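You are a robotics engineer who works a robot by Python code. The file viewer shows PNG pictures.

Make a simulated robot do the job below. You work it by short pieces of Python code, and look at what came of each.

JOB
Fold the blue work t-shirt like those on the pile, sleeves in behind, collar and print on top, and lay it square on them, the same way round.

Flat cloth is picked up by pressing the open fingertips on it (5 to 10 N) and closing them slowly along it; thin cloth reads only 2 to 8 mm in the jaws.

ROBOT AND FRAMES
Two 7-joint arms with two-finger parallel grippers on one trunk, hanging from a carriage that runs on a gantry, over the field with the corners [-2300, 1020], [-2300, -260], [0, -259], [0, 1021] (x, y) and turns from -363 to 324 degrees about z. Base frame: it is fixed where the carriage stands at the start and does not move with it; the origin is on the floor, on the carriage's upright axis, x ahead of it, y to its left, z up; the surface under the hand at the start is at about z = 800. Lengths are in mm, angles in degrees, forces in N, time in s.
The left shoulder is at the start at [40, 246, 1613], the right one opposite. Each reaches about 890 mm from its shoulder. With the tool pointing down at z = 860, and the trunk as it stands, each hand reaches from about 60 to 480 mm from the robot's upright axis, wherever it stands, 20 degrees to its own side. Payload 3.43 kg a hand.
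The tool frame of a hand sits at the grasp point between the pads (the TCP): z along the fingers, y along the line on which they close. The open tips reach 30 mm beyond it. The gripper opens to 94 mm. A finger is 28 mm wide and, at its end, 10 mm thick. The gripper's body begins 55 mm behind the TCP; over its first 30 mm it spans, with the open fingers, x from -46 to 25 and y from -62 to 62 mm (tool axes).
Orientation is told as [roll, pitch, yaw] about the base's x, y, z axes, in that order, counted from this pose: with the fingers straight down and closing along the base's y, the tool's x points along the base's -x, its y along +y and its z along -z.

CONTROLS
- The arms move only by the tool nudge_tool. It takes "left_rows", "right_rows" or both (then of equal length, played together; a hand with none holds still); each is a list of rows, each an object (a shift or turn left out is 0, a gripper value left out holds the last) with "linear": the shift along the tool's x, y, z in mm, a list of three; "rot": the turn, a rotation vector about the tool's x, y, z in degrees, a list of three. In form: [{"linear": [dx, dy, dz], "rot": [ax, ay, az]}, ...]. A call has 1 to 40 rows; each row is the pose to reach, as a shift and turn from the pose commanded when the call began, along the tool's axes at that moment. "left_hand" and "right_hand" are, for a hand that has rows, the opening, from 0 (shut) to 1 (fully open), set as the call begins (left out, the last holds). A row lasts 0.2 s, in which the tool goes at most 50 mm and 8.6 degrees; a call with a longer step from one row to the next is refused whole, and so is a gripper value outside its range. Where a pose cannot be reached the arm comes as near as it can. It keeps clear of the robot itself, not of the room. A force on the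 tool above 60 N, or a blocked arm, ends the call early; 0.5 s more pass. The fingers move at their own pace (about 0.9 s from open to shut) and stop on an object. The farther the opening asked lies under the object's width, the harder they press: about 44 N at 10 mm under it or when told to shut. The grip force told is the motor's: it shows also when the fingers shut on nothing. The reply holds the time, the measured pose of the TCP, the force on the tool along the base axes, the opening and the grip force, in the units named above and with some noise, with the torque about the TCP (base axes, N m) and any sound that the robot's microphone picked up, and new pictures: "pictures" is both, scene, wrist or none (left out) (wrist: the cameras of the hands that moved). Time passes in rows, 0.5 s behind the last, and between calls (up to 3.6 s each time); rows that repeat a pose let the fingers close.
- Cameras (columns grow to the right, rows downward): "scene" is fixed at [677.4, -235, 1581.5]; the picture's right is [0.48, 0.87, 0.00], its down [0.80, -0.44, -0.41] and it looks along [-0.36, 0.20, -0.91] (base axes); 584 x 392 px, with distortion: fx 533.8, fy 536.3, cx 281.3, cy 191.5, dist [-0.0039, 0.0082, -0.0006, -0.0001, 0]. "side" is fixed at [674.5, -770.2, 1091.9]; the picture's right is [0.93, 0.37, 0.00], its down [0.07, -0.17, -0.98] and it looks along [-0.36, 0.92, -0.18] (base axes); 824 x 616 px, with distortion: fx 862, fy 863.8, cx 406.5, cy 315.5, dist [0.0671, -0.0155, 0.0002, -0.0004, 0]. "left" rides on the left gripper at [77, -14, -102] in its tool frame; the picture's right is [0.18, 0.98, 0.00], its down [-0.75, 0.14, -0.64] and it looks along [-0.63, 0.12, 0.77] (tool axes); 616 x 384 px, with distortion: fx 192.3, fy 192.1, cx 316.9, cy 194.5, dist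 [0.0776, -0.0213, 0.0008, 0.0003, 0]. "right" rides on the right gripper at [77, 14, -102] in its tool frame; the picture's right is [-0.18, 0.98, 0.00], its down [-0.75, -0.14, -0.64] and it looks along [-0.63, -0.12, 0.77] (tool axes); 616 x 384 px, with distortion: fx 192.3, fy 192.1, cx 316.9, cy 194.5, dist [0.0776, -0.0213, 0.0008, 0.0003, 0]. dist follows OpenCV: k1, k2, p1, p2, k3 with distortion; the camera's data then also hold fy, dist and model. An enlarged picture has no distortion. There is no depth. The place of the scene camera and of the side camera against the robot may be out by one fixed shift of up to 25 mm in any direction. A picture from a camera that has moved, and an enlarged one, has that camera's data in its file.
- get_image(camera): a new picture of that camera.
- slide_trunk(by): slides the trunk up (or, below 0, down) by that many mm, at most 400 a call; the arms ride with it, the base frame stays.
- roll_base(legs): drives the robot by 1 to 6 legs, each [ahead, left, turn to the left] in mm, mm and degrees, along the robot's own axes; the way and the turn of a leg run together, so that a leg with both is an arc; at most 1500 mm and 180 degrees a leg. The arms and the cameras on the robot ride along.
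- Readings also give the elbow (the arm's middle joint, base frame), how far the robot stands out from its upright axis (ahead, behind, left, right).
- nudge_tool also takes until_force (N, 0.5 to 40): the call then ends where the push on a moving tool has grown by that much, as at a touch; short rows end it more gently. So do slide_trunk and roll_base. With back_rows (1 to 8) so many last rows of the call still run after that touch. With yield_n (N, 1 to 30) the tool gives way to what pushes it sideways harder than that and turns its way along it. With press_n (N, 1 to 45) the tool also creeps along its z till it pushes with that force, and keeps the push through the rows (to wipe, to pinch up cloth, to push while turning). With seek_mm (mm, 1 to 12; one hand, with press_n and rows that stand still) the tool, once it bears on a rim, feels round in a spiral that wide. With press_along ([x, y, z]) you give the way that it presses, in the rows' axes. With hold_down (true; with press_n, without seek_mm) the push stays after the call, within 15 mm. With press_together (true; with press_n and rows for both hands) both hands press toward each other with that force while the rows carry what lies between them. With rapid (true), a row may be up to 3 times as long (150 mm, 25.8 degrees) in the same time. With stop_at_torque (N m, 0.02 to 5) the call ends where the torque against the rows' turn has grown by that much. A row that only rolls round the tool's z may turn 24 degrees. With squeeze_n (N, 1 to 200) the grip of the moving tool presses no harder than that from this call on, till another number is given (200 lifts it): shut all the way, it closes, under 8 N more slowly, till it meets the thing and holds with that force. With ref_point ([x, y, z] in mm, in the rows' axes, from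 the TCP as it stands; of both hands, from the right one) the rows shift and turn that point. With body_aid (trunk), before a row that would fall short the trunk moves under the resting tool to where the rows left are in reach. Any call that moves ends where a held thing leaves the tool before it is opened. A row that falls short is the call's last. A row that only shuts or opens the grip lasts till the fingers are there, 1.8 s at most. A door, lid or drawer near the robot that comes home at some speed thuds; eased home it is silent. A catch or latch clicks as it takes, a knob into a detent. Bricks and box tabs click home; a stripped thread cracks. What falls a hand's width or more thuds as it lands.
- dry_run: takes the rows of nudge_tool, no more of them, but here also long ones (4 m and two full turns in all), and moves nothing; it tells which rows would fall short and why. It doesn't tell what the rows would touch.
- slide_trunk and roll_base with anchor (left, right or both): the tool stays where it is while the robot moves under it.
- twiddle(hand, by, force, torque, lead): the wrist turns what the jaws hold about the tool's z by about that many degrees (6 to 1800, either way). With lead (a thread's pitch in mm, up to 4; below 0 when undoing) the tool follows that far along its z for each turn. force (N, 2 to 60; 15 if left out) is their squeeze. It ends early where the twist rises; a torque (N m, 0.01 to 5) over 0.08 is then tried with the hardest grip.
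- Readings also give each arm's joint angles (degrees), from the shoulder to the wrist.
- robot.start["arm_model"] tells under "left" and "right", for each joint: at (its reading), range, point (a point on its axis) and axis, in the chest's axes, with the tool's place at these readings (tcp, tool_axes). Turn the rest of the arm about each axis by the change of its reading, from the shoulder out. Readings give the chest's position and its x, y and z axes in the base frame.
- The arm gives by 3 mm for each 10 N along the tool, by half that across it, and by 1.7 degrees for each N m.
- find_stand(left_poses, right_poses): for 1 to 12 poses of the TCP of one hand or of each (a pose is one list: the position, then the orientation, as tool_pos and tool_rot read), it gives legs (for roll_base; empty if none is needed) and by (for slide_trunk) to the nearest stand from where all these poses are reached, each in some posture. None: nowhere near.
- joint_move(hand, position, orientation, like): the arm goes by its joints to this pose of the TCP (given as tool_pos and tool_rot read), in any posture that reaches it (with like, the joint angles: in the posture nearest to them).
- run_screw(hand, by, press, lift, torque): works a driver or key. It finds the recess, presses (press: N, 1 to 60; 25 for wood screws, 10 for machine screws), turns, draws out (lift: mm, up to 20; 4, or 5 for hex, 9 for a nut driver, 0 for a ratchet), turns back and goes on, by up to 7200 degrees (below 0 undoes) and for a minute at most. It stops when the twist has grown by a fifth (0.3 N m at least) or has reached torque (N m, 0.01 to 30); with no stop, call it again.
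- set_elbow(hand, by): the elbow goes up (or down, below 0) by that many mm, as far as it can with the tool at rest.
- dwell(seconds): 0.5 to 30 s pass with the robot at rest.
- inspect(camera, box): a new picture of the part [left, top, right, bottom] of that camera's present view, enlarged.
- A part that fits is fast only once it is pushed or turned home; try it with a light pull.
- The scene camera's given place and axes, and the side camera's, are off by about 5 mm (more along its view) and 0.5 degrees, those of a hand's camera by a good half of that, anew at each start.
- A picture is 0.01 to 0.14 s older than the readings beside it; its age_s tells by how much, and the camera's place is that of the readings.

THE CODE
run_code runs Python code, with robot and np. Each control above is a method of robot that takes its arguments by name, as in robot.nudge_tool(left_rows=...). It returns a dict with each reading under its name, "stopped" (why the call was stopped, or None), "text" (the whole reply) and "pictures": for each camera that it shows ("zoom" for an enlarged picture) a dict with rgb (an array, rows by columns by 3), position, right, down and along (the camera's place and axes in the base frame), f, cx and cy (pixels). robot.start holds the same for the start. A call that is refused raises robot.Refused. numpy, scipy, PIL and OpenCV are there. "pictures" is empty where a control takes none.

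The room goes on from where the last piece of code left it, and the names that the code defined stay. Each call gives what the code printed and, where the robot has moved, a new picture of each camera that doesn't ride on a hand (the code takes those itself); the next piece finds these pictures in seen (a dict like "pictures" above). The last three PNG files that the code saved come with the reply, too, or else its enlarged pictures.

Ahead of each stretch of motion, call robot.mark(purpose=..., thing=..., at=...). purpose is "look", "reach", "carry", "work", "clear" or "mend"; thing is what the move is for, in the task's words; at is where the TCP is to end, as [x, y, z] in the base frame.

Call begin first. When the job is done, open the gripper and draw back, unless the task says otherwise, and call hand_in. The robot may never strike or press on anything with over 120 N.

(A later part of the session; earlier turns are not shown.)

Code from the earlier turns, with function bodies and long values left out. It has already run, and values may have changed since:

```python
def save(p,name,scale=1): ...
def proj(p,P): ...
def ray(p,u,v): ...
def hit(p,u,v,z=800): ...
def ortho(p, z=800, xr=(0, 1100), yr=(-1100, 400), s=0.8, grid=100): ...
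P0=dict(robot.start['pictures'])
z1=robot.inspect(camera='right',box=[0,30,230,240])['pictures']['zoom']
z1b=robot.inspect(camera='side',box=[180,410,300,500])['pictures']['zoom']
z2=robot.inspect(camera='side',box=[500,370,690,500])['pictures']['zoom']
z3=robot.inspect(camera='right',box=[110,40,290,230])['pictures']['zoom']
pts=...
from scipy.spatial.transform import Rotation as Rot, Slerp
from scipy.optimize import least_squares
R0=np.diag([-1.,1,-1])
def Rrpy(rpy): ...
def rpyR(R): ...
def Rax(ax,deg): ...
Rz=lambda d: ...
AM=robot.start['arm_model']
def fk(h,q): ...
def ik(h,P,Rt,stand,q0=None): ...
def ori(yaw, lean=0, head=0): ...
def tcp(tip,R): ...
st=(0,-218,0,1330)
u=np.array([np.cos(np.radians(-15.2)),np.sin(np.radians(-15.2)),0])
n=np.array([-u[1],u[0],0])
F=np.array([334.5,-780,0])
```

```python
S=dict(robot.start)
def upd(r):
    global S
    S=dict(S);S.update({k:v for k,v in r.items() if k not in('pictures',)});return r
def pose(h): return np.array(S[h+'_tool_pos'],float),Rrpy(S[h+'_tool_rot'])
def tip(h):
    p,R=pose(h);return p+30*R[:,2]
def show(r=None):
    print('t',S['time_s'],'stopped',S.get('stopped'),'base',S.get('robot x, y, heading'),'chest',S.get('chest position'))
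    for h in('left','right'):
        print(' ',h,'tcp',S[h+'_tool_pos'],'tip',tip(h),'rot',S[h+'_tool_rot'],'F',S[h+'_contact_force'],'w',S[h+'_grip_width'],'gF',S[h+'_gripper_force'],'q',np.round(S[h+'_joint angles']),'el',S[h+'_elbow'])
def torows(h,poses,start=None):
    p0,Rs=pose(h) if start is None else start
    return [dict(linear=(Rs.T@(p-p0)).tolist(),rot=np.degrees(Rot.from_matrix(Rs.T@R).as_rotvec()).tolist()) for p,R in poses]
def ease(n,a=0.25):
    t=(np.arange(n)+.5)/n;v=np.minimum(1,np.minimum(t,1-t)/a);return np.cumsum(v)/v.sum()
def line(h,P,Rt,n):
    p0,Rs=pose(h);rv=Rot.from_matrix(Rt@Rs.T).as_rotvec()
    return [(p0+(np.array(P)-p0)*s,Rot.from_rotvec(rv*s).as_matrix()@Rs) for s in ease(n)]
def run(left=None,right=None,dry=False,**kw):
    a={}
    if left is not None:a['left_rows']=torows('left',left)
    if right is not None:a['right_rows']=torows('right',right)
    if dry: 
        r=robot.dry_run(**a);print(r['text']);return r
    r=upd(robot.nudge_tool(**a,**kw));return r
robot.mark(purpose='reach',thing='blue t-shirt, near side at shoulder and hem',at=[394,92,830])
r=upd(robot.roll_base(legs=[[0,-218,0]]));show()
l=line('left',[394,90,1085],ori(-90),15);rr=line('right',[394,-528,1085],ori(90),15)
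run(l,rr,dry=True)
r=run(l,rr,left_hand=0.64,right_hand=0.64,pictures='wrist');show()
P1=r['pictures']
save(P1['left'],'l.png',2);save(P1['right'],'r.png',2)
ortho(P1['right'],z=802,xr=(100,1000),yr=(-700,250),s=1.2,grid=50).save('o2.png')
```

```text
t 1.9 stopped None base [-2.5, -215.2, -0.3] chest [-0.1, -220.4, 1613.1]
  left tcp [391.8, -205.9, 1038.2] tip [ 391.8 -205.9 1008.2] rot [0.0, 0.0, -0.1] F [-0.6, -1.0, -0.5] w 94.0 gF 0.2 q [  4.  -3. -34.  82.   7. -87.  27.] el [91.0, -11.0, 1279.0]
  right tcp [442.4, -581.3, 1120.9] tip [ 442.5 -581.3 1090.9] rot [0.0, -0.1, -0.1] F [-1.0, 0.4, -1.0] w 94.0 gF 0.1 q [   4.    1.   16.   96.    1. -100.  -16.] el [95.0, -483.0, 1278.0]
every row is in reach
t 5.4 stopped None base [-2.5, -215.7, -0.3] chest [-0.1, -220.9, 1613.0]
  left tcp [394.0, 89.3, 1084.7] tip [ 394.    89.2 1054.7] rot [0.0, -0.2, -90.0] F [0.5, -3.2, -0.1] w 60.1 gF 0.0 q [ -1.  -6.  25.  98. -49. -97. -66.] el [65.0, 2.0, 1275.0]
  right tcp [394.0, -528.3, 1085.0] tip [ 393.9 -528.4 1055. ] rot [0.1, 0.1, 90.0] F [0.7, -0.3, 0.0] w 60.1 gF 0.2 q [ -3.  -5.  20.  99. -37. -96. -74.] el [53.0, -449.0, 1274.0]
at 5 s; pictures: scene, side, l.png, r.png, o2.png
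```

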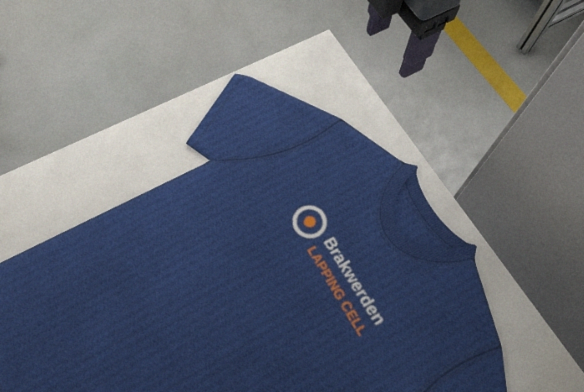

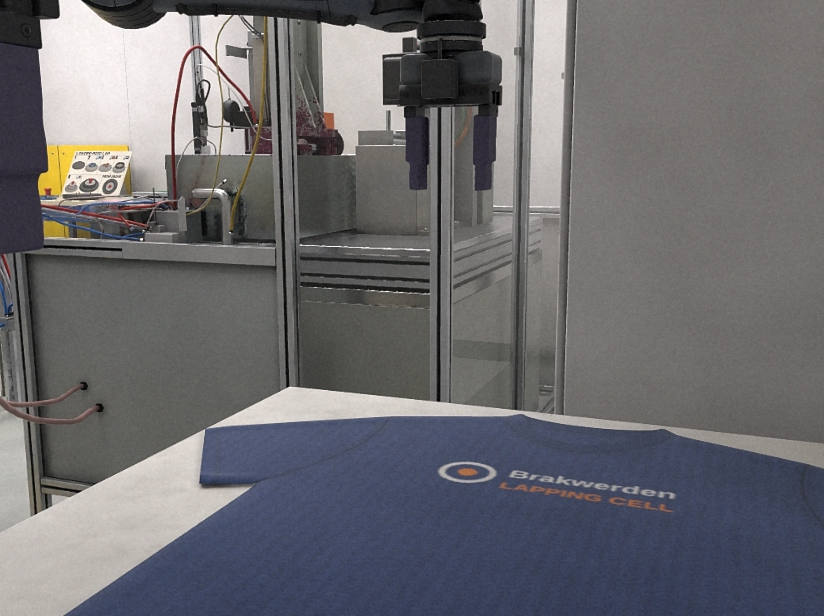

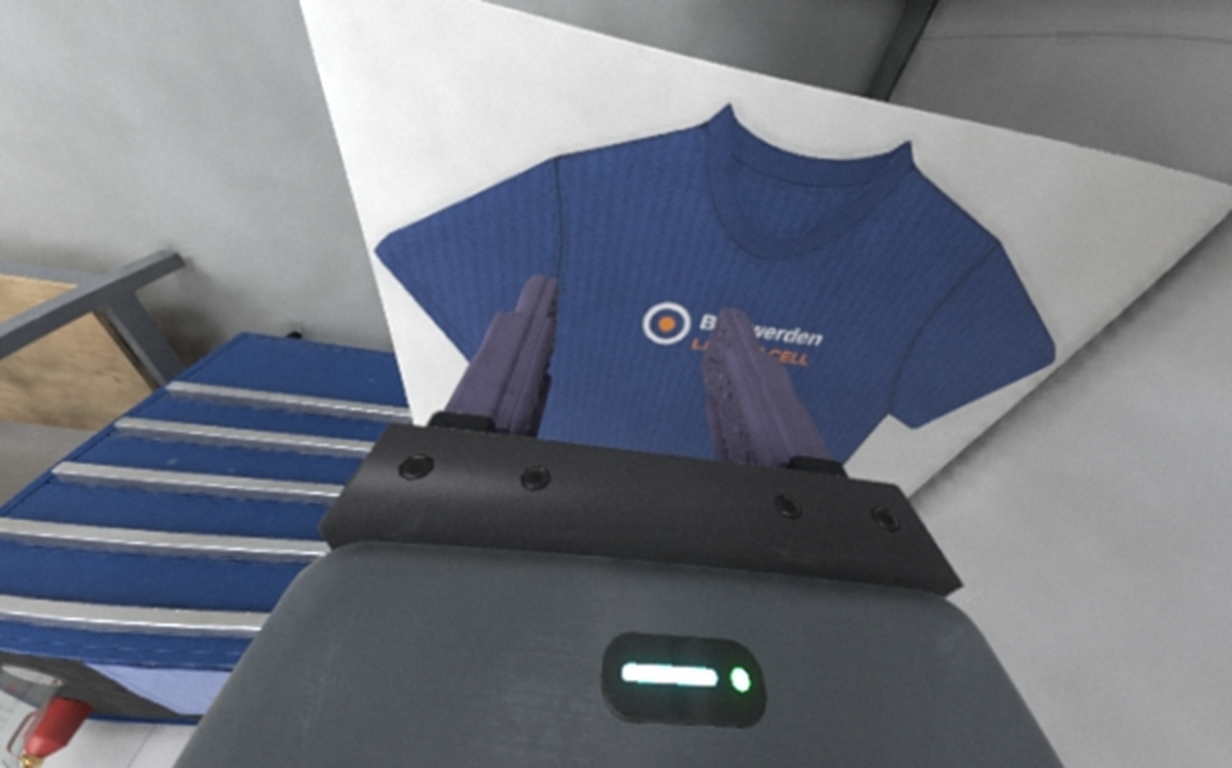

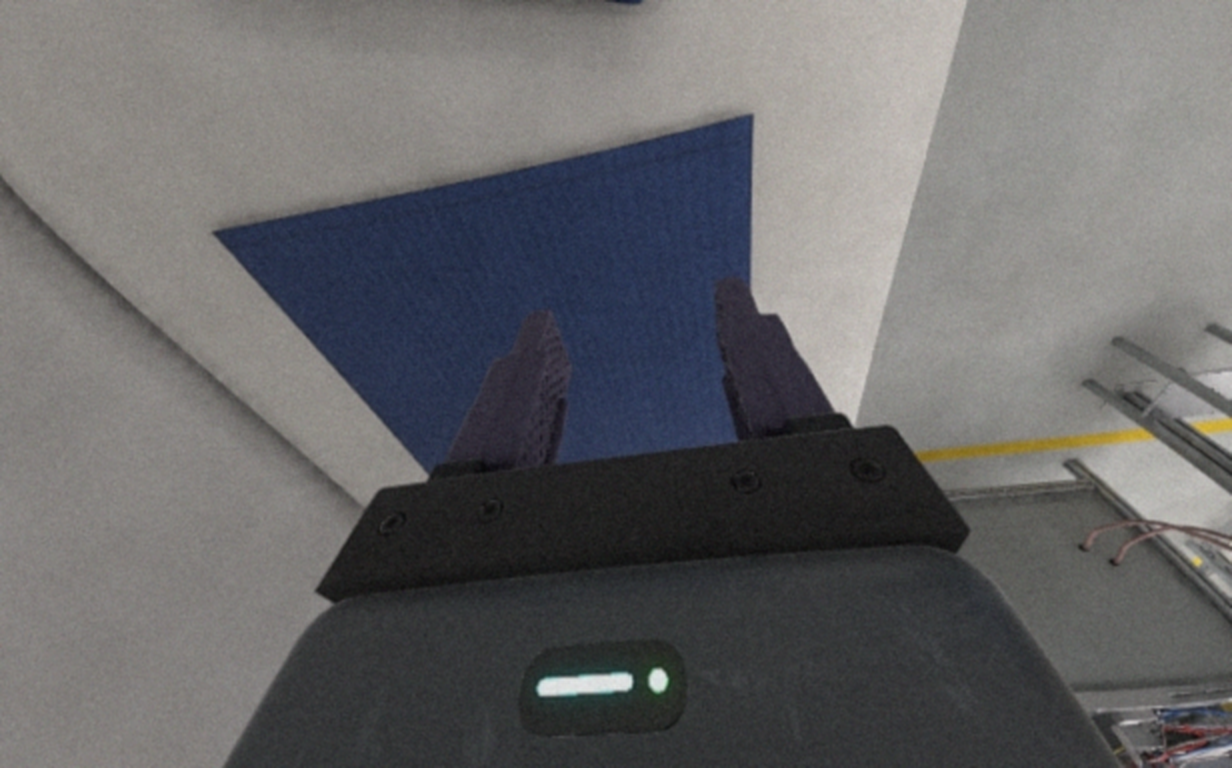

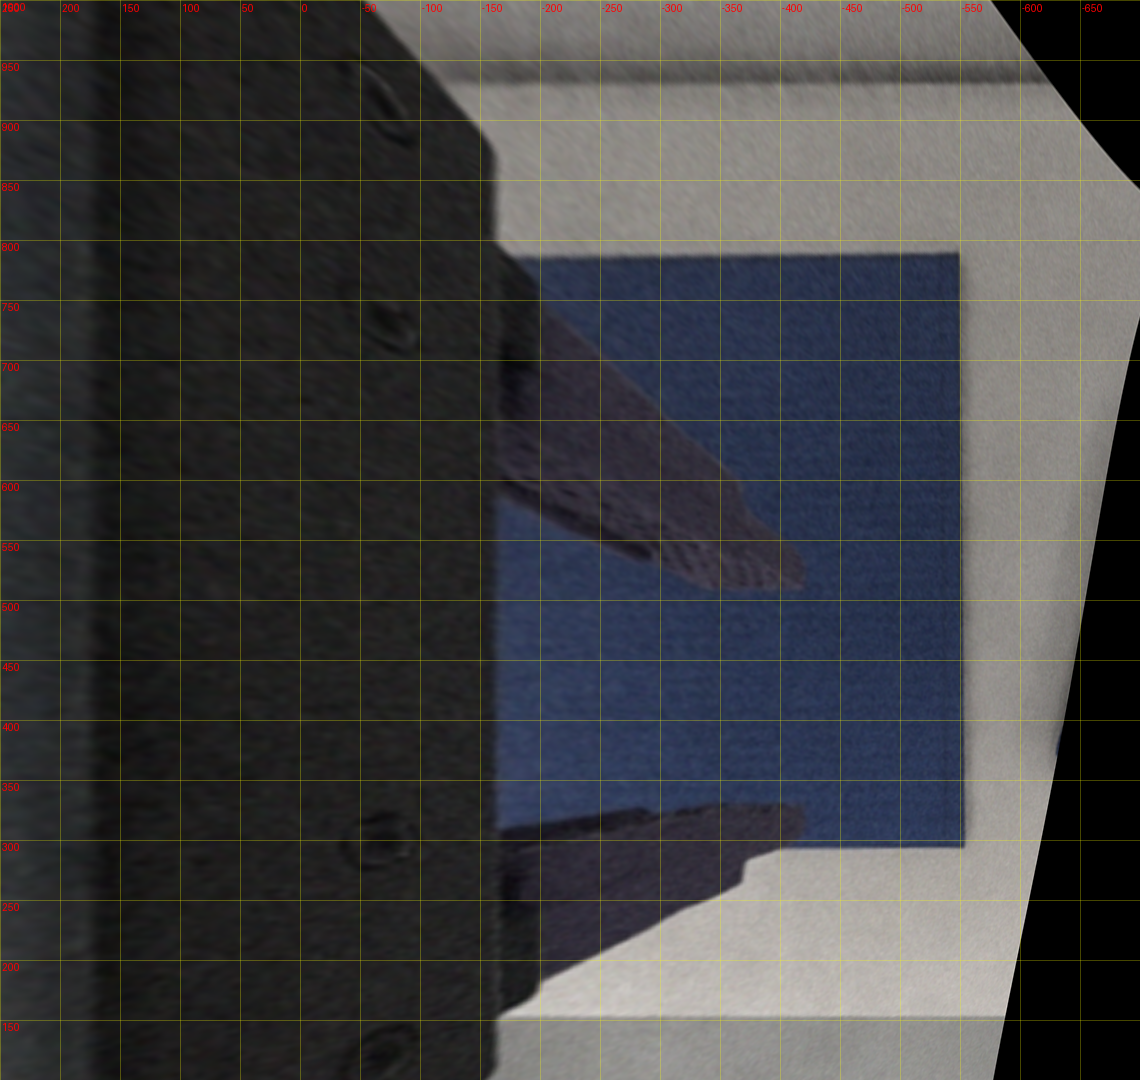

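```python
ortho(P1['left'],z=802,xr=(100,1000),yr=(-400,250),s=1.3,grid=50).save('o2.png')
for k,v in dict(c1=(729,104),c2=(910,141),sh1=(556,158),sh2=(1000,243),sl1=(375,250),sl2=(1056,358),logo=(666,324),arm2=(890,414),cuff2=(916,428)).items():
    print(k,hit(P1['left'],v[0]/2-.25,v[1]/2-.25,802))
for k,v in dict(h1=(752,114),h2=(214,232)).items():
    print(k,hit(P1['right'],v[0]/2-.25,v[1]/2-.25,802))
for k,v in dict(c1=(416,166),c2=(476,246),logo=(310,222),sl1=(236,74),cuff1=(187,143),arm1=(209,161)).items():
    print('scene',k,hit(P0['scene'],*v,802))
```

```text
c1 [458.7 152.  802. ]
c2 [612.5 153.2 802. ]
sh1 [326.7  91.1 802. ]
sh2 [747.4  92.8 802. ]
sl1 [159.1 -21.8 802. ]
sl2 [910.5 -13.2 802. ]
logo [457.3 -47.6 802. ]
arm2 [ 784.  -129.3  802. ]
cuff2 [ 832.9 -146.9  802. ]
h1 [ 294.1 -553.5  802. ]
h2 [ 787.2 -548.6  802. ]
scene c1 [437.6 149.8 802. ]
scene c2 [595.  151.7 802. ]
scene logo [437.8 -51.1 802. ]
scene sl1 [132.4 -25.1 802. ]
scene cuff1 [ 217.1 -160.   802. ]
scene arm1 [ 265.2 -142.5  802. ]
at 5 s; pictures: o2.png
```

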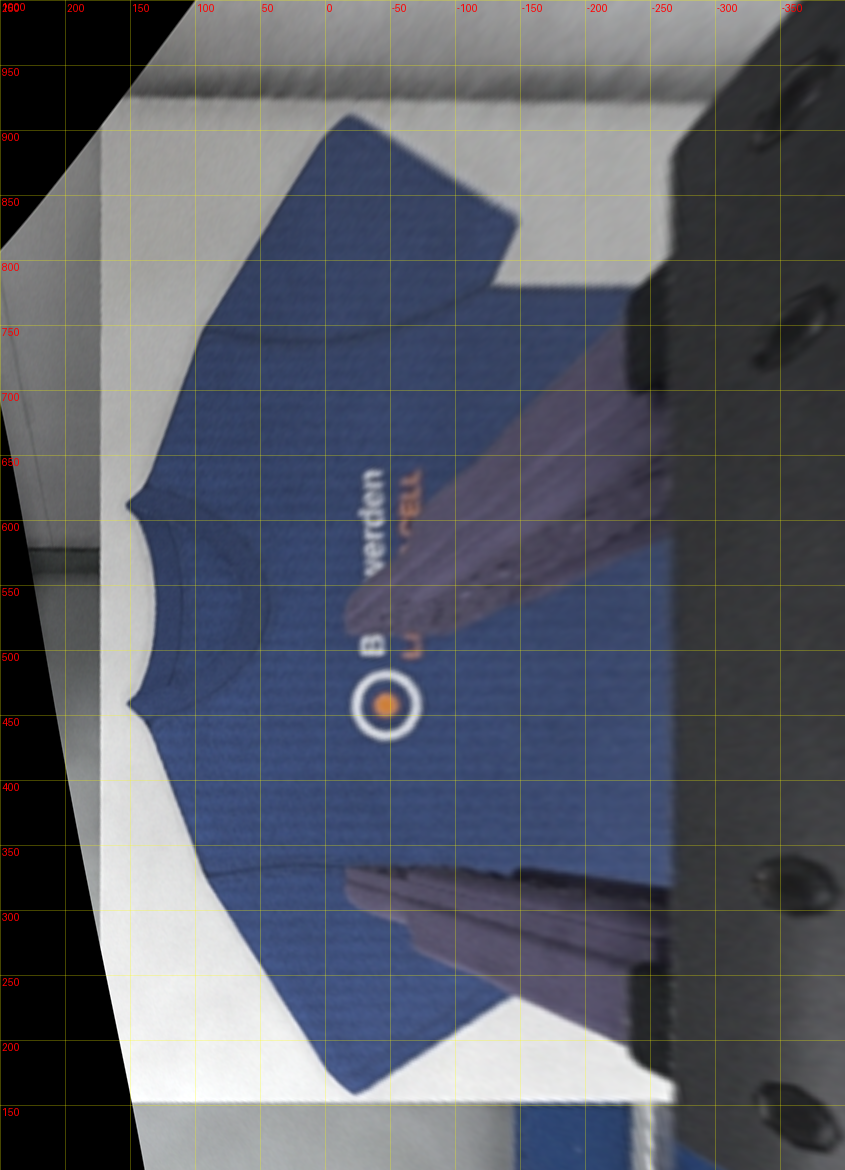

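```python
r=upd(robot.slide_trunk(by=-213));show()
l=line('left',[393.5,95,837],ori(-90),4);rr=line('right',[398,-533,837],ori(90),4)
r=run(l,rr);show()
still=lambda n:[dict(linear=[0,0,0]) for _ in range(n)]
r=upd(robot.nudge_tool(left_rows=still(6),right_rows=still(6),press_n=7,pictures='wrist'));show();print(r['text'])
save(r['pictures']['left'],'l.png',2);save(r['pictures']['right'],'r.png',2)
```

```text
t 8.4 stopped None base [-2.5, -215.7, -0.3] chest [0.1, -220.9, 1399.4]
  left tcp [394.2, 89.8, 872.9] tip [394.3  89.7 842.9] rot [0.1, -0.2, -89.9] F [-0.4, -1.2, -0.4] w 60.1 gF 0.0 q [ -0.  -6.  25.  98. -50. -97. -66.] el [66.0, 0.0, 1061.0]
  right tcp [394.7, -528.4, 872.8] tip [ 394.7 -528.5  842.8] rot [0.0, 0.1, 90.0] F [-0.2, 1.3, -0.3] w 60.1 gF 0.0 q [ -3.  -5.  20.  99. -37. -96. -74.] el [54.0, -449.0, 1060.0]
t 9.7 stopped None base [-2.5, -215.7, -0.3] chest [-0.1, -220.9, 1399.5]
  left tcp [392.7, 94.8, 835.9] tip [392.7  94.7 805.9] rot [0.0, -0.1, -89.9] F [-0.3, -1.1, 1.1] w 60.1 gF 0.1 q [ -2.  -0.  20.  92. -48. -89. -62.] el [58.0, 33.0, 1060.0]
  right tcp [397.6, -532.7, 836.0] tip [ 397.5 -532.8  806. ] rot [0.1, 0.1, 89.9] F [0.8, 0.2, 0.0] w 60.1 gF 0.1 q [ -3.  -0.  17.  92. -35. -90. -72.] el [53.0, -474.0, 1060.0]
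t 11.1 stopped None base [-2.5, -215.7, -0.3] chest [0.0, -221.0, 1399.6]
  left tcp [393.8, 95.4, 832.4] tip [393.9  95.3 802.4] rot [0.1, -0.1, -89.9] F [-1.8, -1.5, 7.2] w 59.9 gF 0.0 q [ -2.   0.  20.  91. -47. -88. -62.] el [58.0, 37.0, 1060.0]
  right tcp [397.9, -533.0, 832.7] tip [ 397.9 -533.1  802.7] rot [0.0, 0.2, 90.0] F [-0.7, 0.5, 7.1] w 60.1 gF 0.1 q [ -3.   0.  16.  92. -35. -89. -71.] el [53.0, -476.0, 1060.0]
time_s: 11.1
left_tool_pos: [393.8, 95.4, 832.4]
left_tool_rot: [0.1, -0.1, -89.9]
left_contact_force: [-1.8, -1.5, 7.2]
left_mean force: [-0.9, -1.17, 3.77]
left_moment: [0.16, -0.01, 0.11]
left_grip_width: 59.9
left_gripper_force: 0.0
left_joint angles: [-2.0, 0.3, 19.7, 90.8, -47.3, -88.5, -62.2]
left_elbow: [58.0, 37.0, 1060.0]
right_tool_pos: [397.9, -533.0, 832.7]
right_tool_rot: [0.0, 0.2, 90.0]
right_contact_force: [-0.7, 0.5, 7.1]
right_mean force: [-0.28, 0.9, 5.17]
right_moment: [-0.27, 0.17, 0.05]
right_grip_width: 60.1
right_gripper_force: 0.1
right_joint angles: [-2.8, 0.0, 16.5, 91.8, -35.2, -88.9, -71.3]
right_elbow: [53.0, -476.0, 1060.0]
left joints allow a turn about the tool's z of: [150.0, -350.0]
right joints allow a turn about the tool's z of: [270.0, -180.0]
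trunk travel left (down, up): [-553.0, 228.0]
robot x, y, heading: [-2.5, -215.7, -0.3]
stands out: [450.0, 90.0, 420.0, 420.0]
chest position: [0.0, -221.0, 1399.6]
chest axes: [[1.0, -0.0016, 0.0002], [0.0016, 1.0, -0.0001], [-0.0002, 0.0001, 1.0]]
at 11 s; pictures: scene, side, l.png, r.png
```

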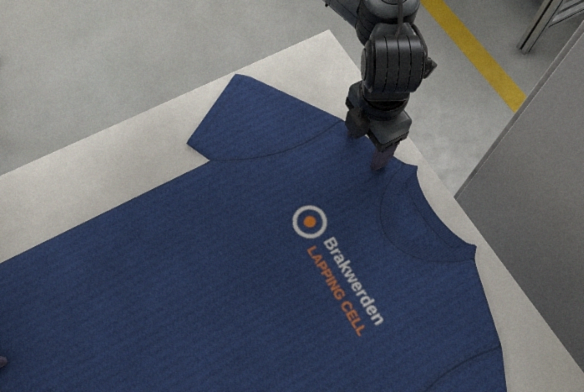

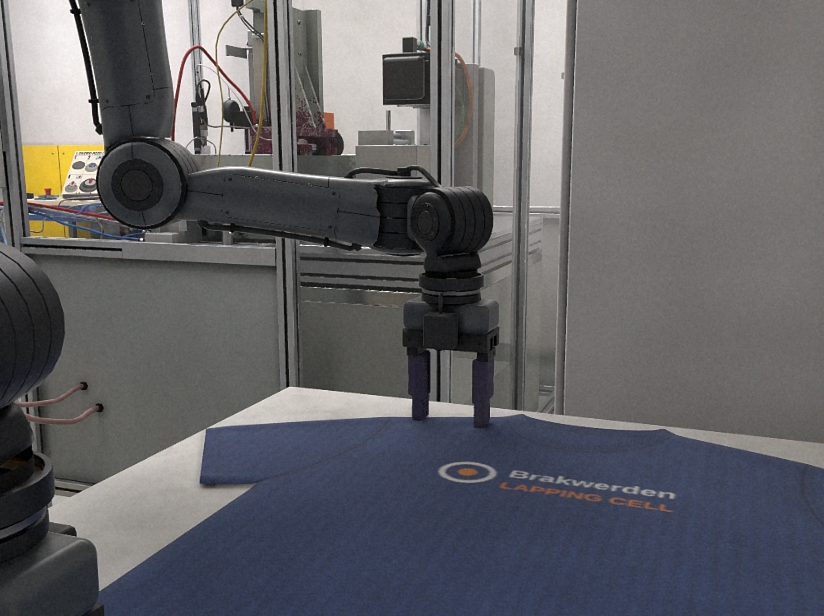

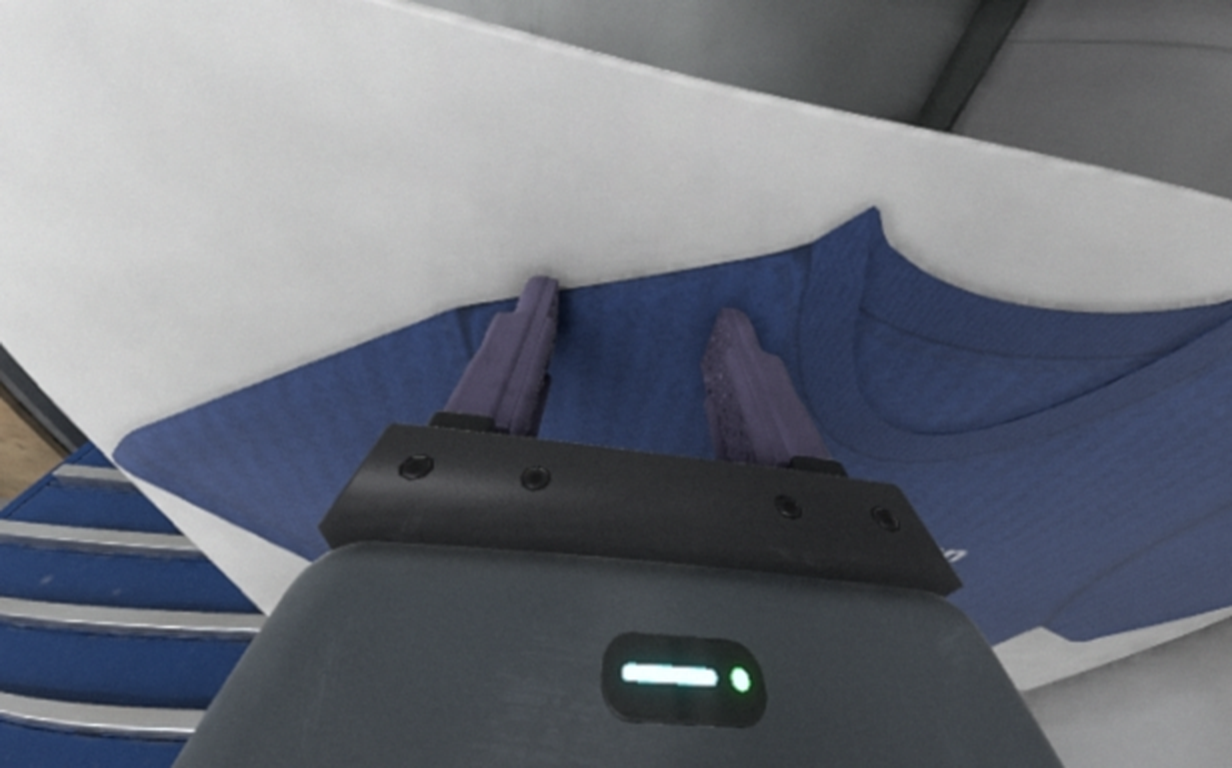

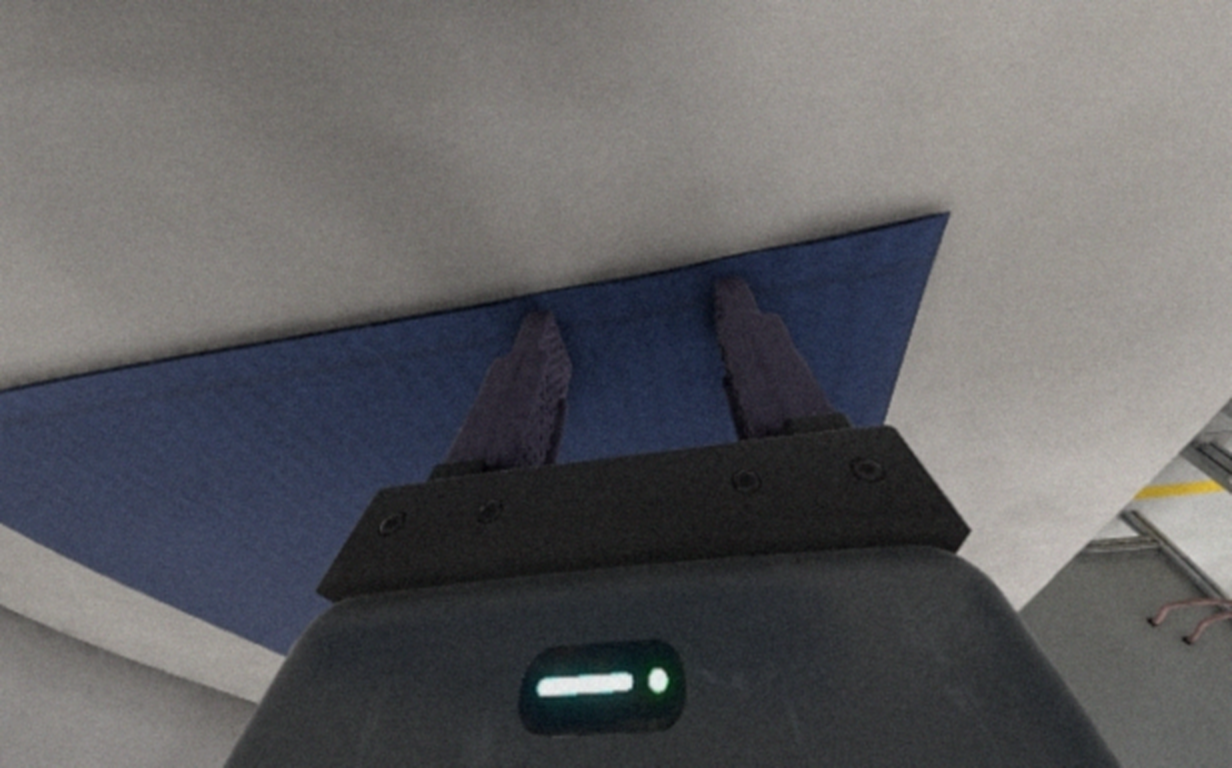

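```python
r=upd(robot.nudge_tool(left_rows=still(8),right_rows=still(8),left_hand=0,right_hand=0,press_n=7,squeeze_n=7.5,pictures='wrist'));show()
save(r['pictures']['left'],'l.png',2);save(r['pictures']['right'],'r.png',2)
```

```text
t 16.8 stopped None base [-2.5, -215.7, -0.3] chest [0.3, -221.0, 1399.6]
  left tcp [394.5, 94.3, 832.4] tip [394.6  94.5 802.4] rot [0.1, 0.3, -90.3] F [0.5, -2.5, 7.1] w 4.5 gF 10.6 q [ -2.   1.  19.  91. -47. -88. -62.] el [57.0, 40.0, 1060.0]
  right tcp [398.4, -533.0, 832.9] tip [ 398.5 -533.   802.9] rot [-0.1, 0.0, 90.2] F [-0.4, -0.5, 9.2] w 6.4 gF 6.7 q [ -3.  -0.  17.  92. -36. -89. -72.] el [53.0, -475.1, 1060.0]
at 17 s; pictures: scene, side, l.png, r.png
```

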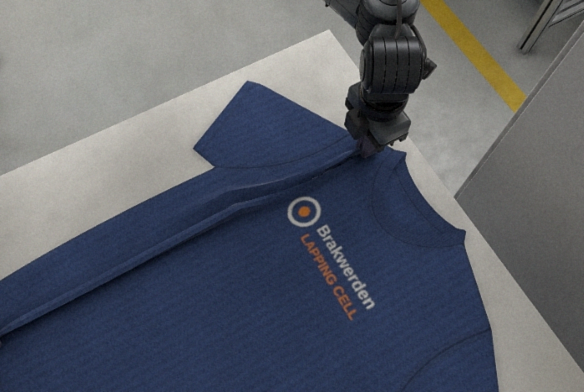

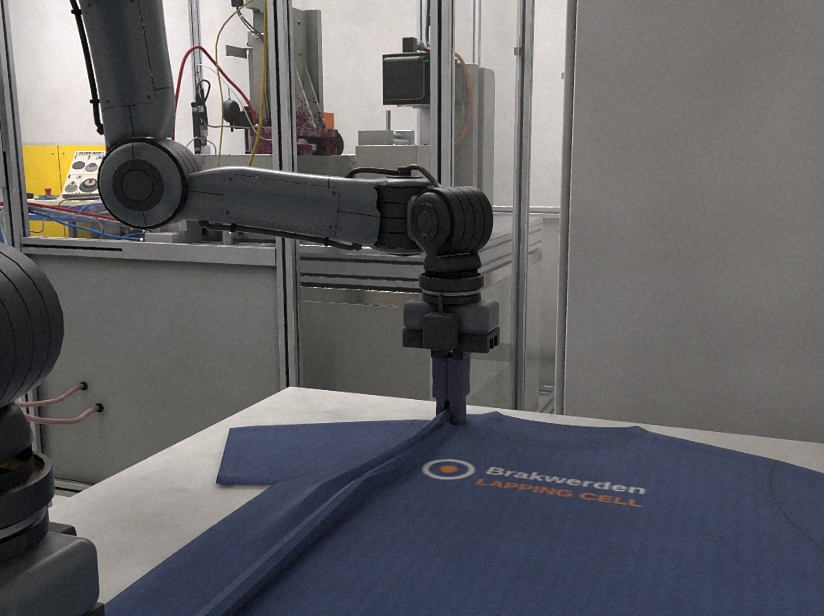

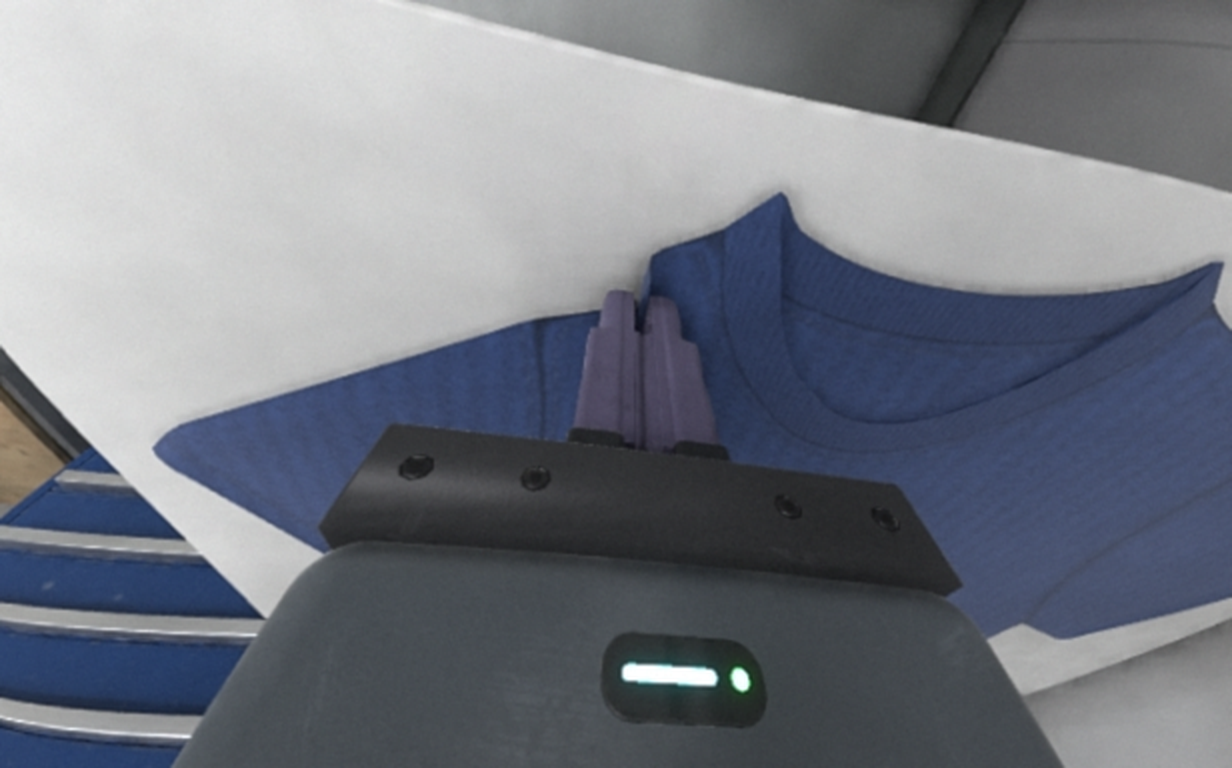

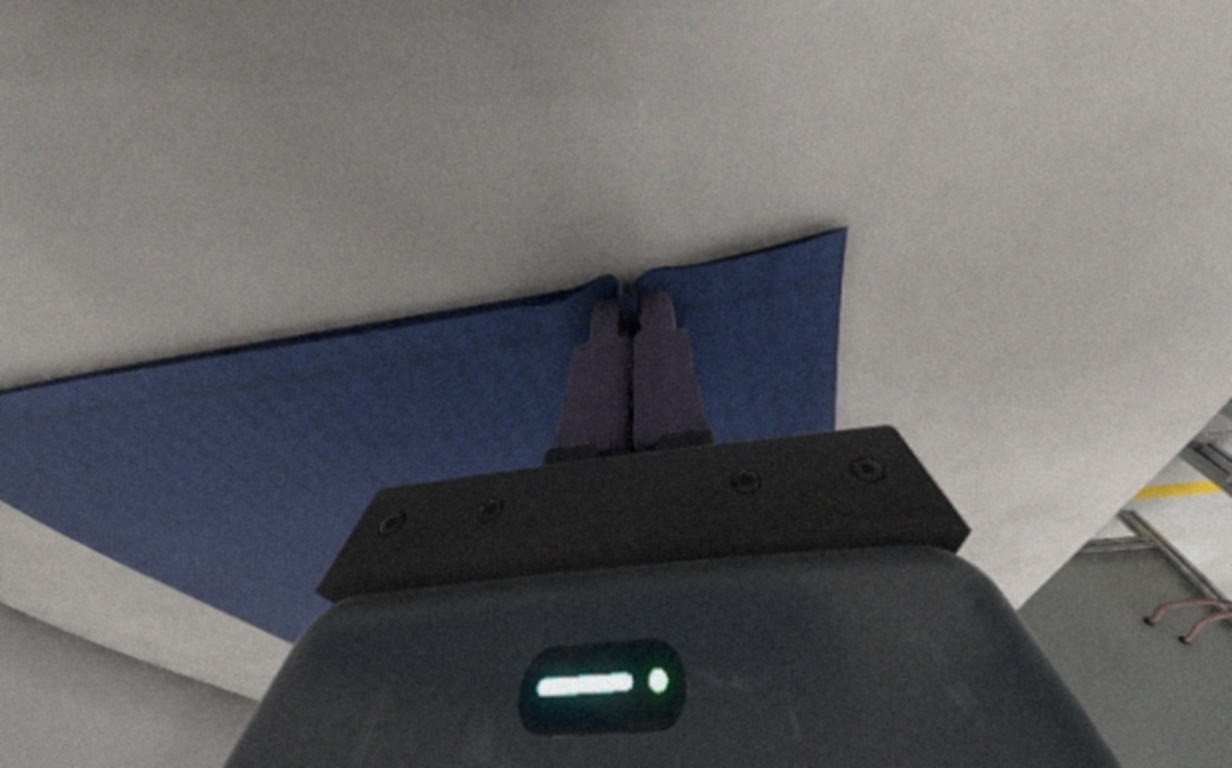

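```python
a=robot.inspect(camera='right',box=[240,105,390,200])['pictures']['zoom']
b=robot.inspect(camera='left',box=[260,95,400,185])['pictures']['zoom']
def bright(p,name,g=0.6,scale=2):
    im=(255*(p['rgb']/255.)**g).astype(np.uint8);save(dict(rgb=im),name,scale)
bright(a,'z1.png');bright(b,'z2.png')
```

```text
at 17 s; pictures: z1.png, z2.png
```

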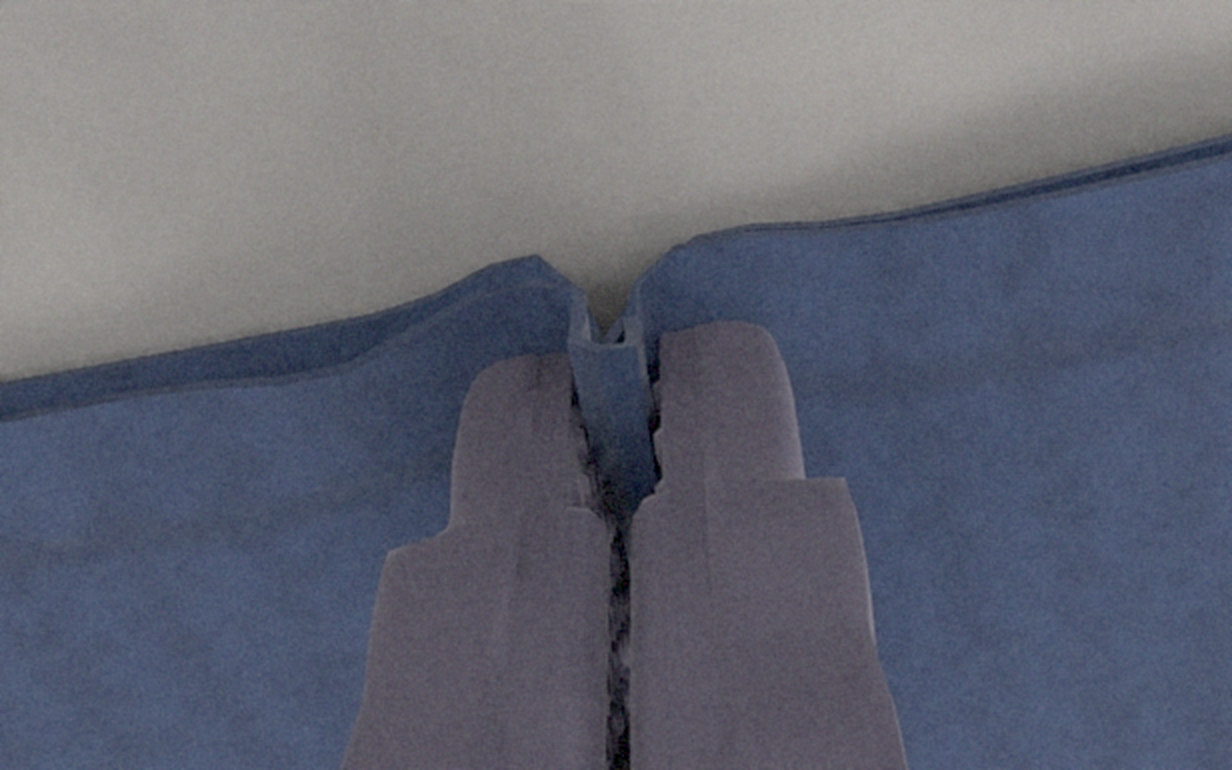

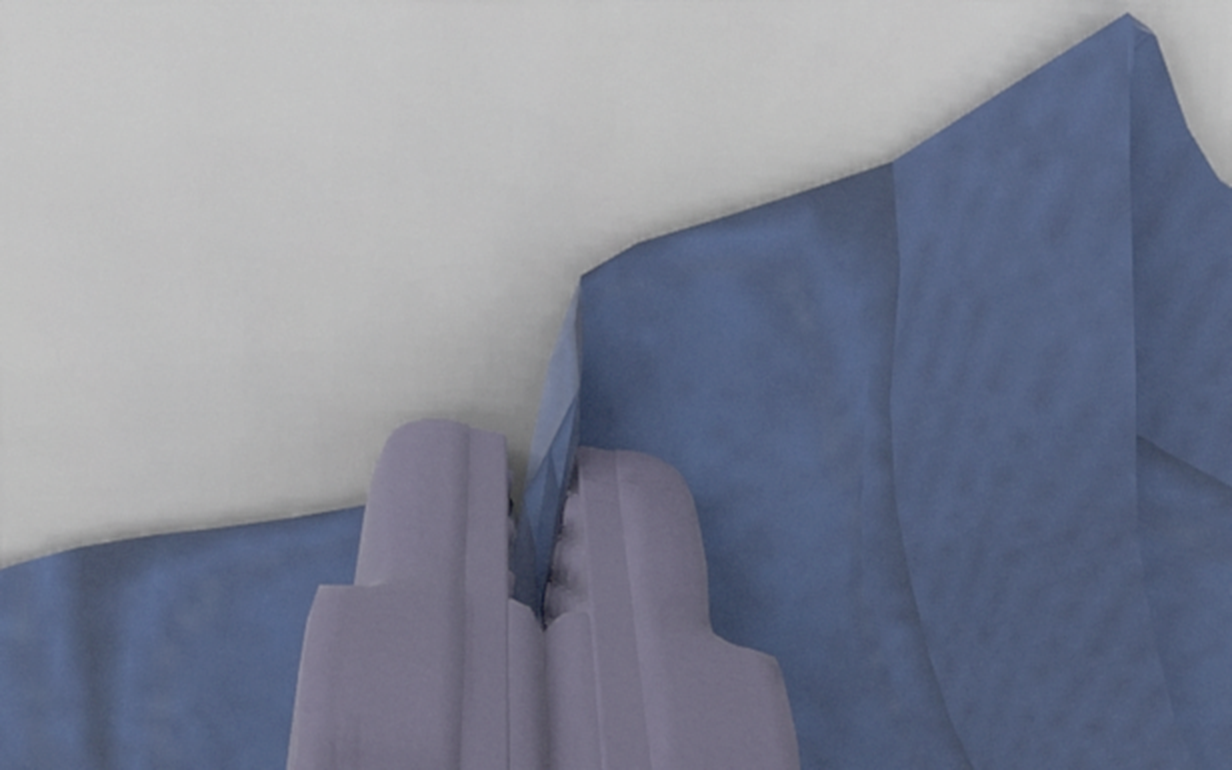

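```python
def arc(h,pts,n,a=0.25):
    # pts: list of (tip position, R); smooth path through them, from the present pose
    from scipy.interpolate import PchipInterpolator
    p0,Rs=pose(h);T=[p0+30*Rs[:,2]]+[np.array(p,float) for p,_ in pts];Rr=[Rs]+[R for _,R in pts]
    d=np.r_[0,np.cumsum([max(np.linalg.norm(T[i+1]-T[i]),1) for i in range(len(pts))])];d/=d[-1]
    f=PchipInterpolator(d,np.array(T));sl=Slerp(d,Rot.from_matrix(np.array(Rr)))
    out=[]
    for s in ease(n,a):
        s=min(s,1);R=sl(s).as_matrix();out.append((tcp(f(s),R),R))
    return out
robot.mark(purpose='work',thing='blue t-shirt: fold the near side and sleeve in behind',at=[225,95,830])
l=arc('left',[([410,97,900],ori(-90,3)),([460,98,1040],ori(-90,10))],14)
rr=arc('right',[([414,-534,900],ori(90,3)),([464,-535,1040],ori(90,10))],14)
run(l,rr,dry=True)
r=upd(robot.nudge_tool(left_rows=still(2),right_rows=still(2),left_hand=0,right_hand=0,squeeze_n=35));show()
r=run(l,rr,pictures='wrist');show()
bright(r['pictures']['left'],'l.png',0.8);bright(r['pictures']['right'],'r.png',0.7)
```

```text
left hand would fall short: row 13, 14 (row 13: joint 6 at its end (1 is at the shoulder); short by 5.0 mm and 0.0 degrees; another posture of the arm reaches the last pose; with body_aid the robot looks for a place from which the rows are in reach)
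right hand would fall short: row 13, 14 (row 13: joint 6 at its end (1 is at the shoulder); short by 4.0 mm and 0.0 degrees; another posture of the arm reaches the last pose; with body_aid the robot looks for a place from which the rows are in reach)
t 17.8 stopped None base [-2.5, -215.7, -0.3] chest [0.4, -220.9, 1399.5]
  left tcp [394.5, 94.5, 832.4] tip [394.7  94.6 802.4] rot [0.4, 0.2, -90.4] F [0.4, -3.4, 7.7] w 3.6 gF 44.0 q [ -2.   1.  19.  91. -47. -88. -62.] el [57.0, 40.0, 1060.0]
  right tcp [398.7, -533.2, 833.0] tip [ 398.6 -533.1  803. ] rot [0.1, -0.1, 90.2] F [0.5, 0.8, 8.2] w 3.5 gF 43.6 q [ -2.  -0.  17.  92. -36. -89. -72.] el [55.0, -474.0, 1060.0]
t 21.8 stopped None base [-2.5, -215.7, -0.3] chest [-0.1, -220.7, 1400.2]
  left tcp [450.5, 98.6, 1056.4] tip [ 455.2   98.5 1026.8] rot [9.0, -0.2, -90.0] F [-0.7, -2.5, -0.1] w 3.6 gF 43.7 q [   7.   -2.   14.  117.   -3. -115. -100.] el [114.0, 20.0, 1068.0]
  right tcp [455.1, -534.0, 1062.4] tip [ 460.3 -533.9 1032.9] rot [-10.0, -0.2, 89.6] F [-0.4, 0.7, -1.0] w 3.5 gF 43.5 q [   7.    1.    9.  118.    5. -115. -103.] el [113.0, -480.0, 1068.0]
at 22 s; pictures: scene, side, l.png, r.png
```

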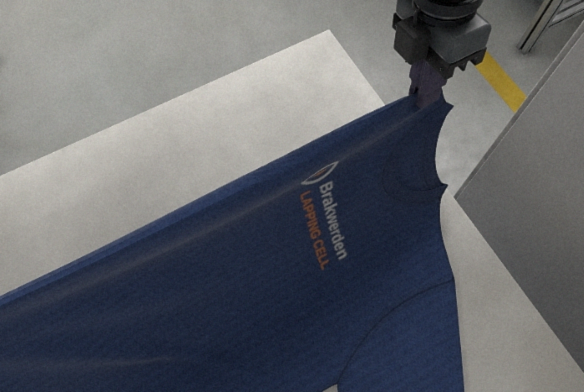

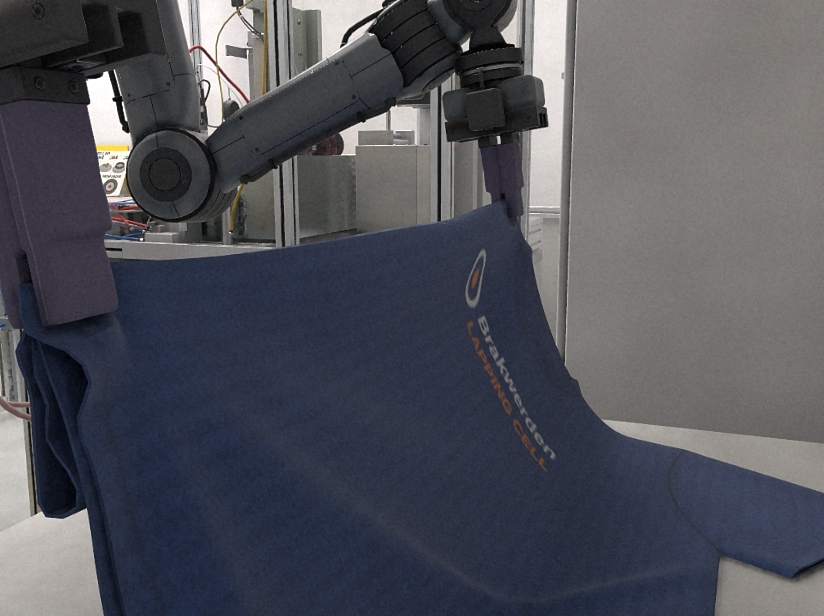

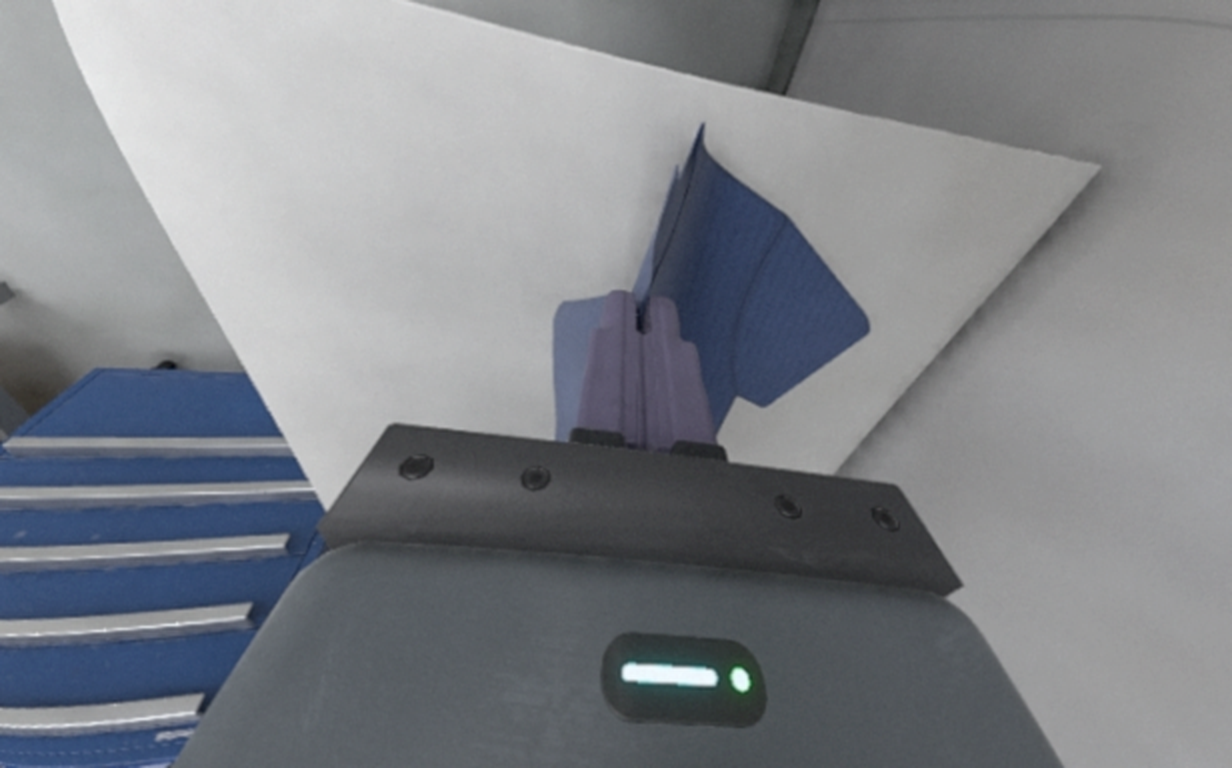

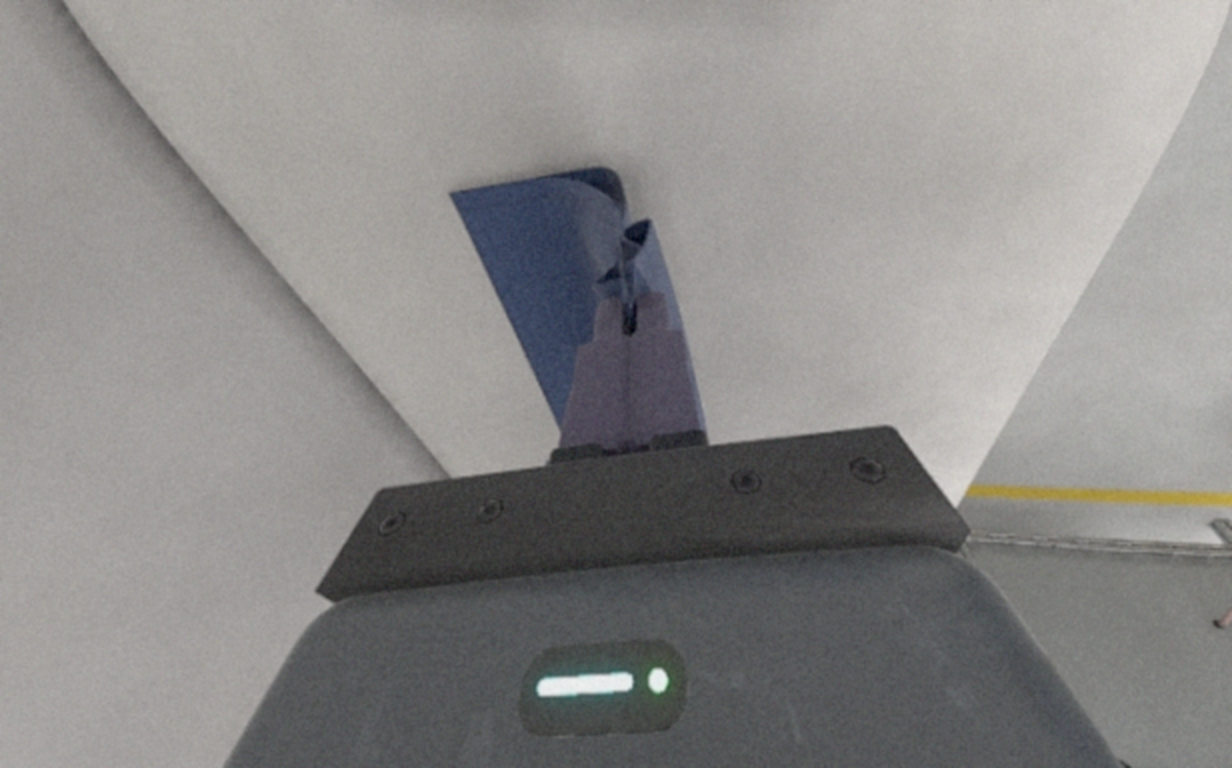

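```python
P2=r['pictures']
a=robot.inspect(camera='left',box=[240,100,400,230])['pictures']['zoom']
bright(a,'z1.png',0.8)
for z in (802,820,840): print(z,hit(P2['left'],555/2,305/2,z),hit(P2['left'],554/2,400/2,z))
print(hit(P2['left'],737/2,396/2,802),hit(P2['right'],450/2,192/2,802))
```

```text
802 [432.6 -18.9 802. ] [ 438.2 -148.1  802. ]
820 [432.   -8.9 820. ] [ 437.3 -131.5  820. ]
840 [431.3   2.2 840. ] [ 436.3 -113.   840. ]
[ 676.5 -130.6  802. ] [ 673.6 -549.   802. ]
at 23 s; pictures: z1.png
```

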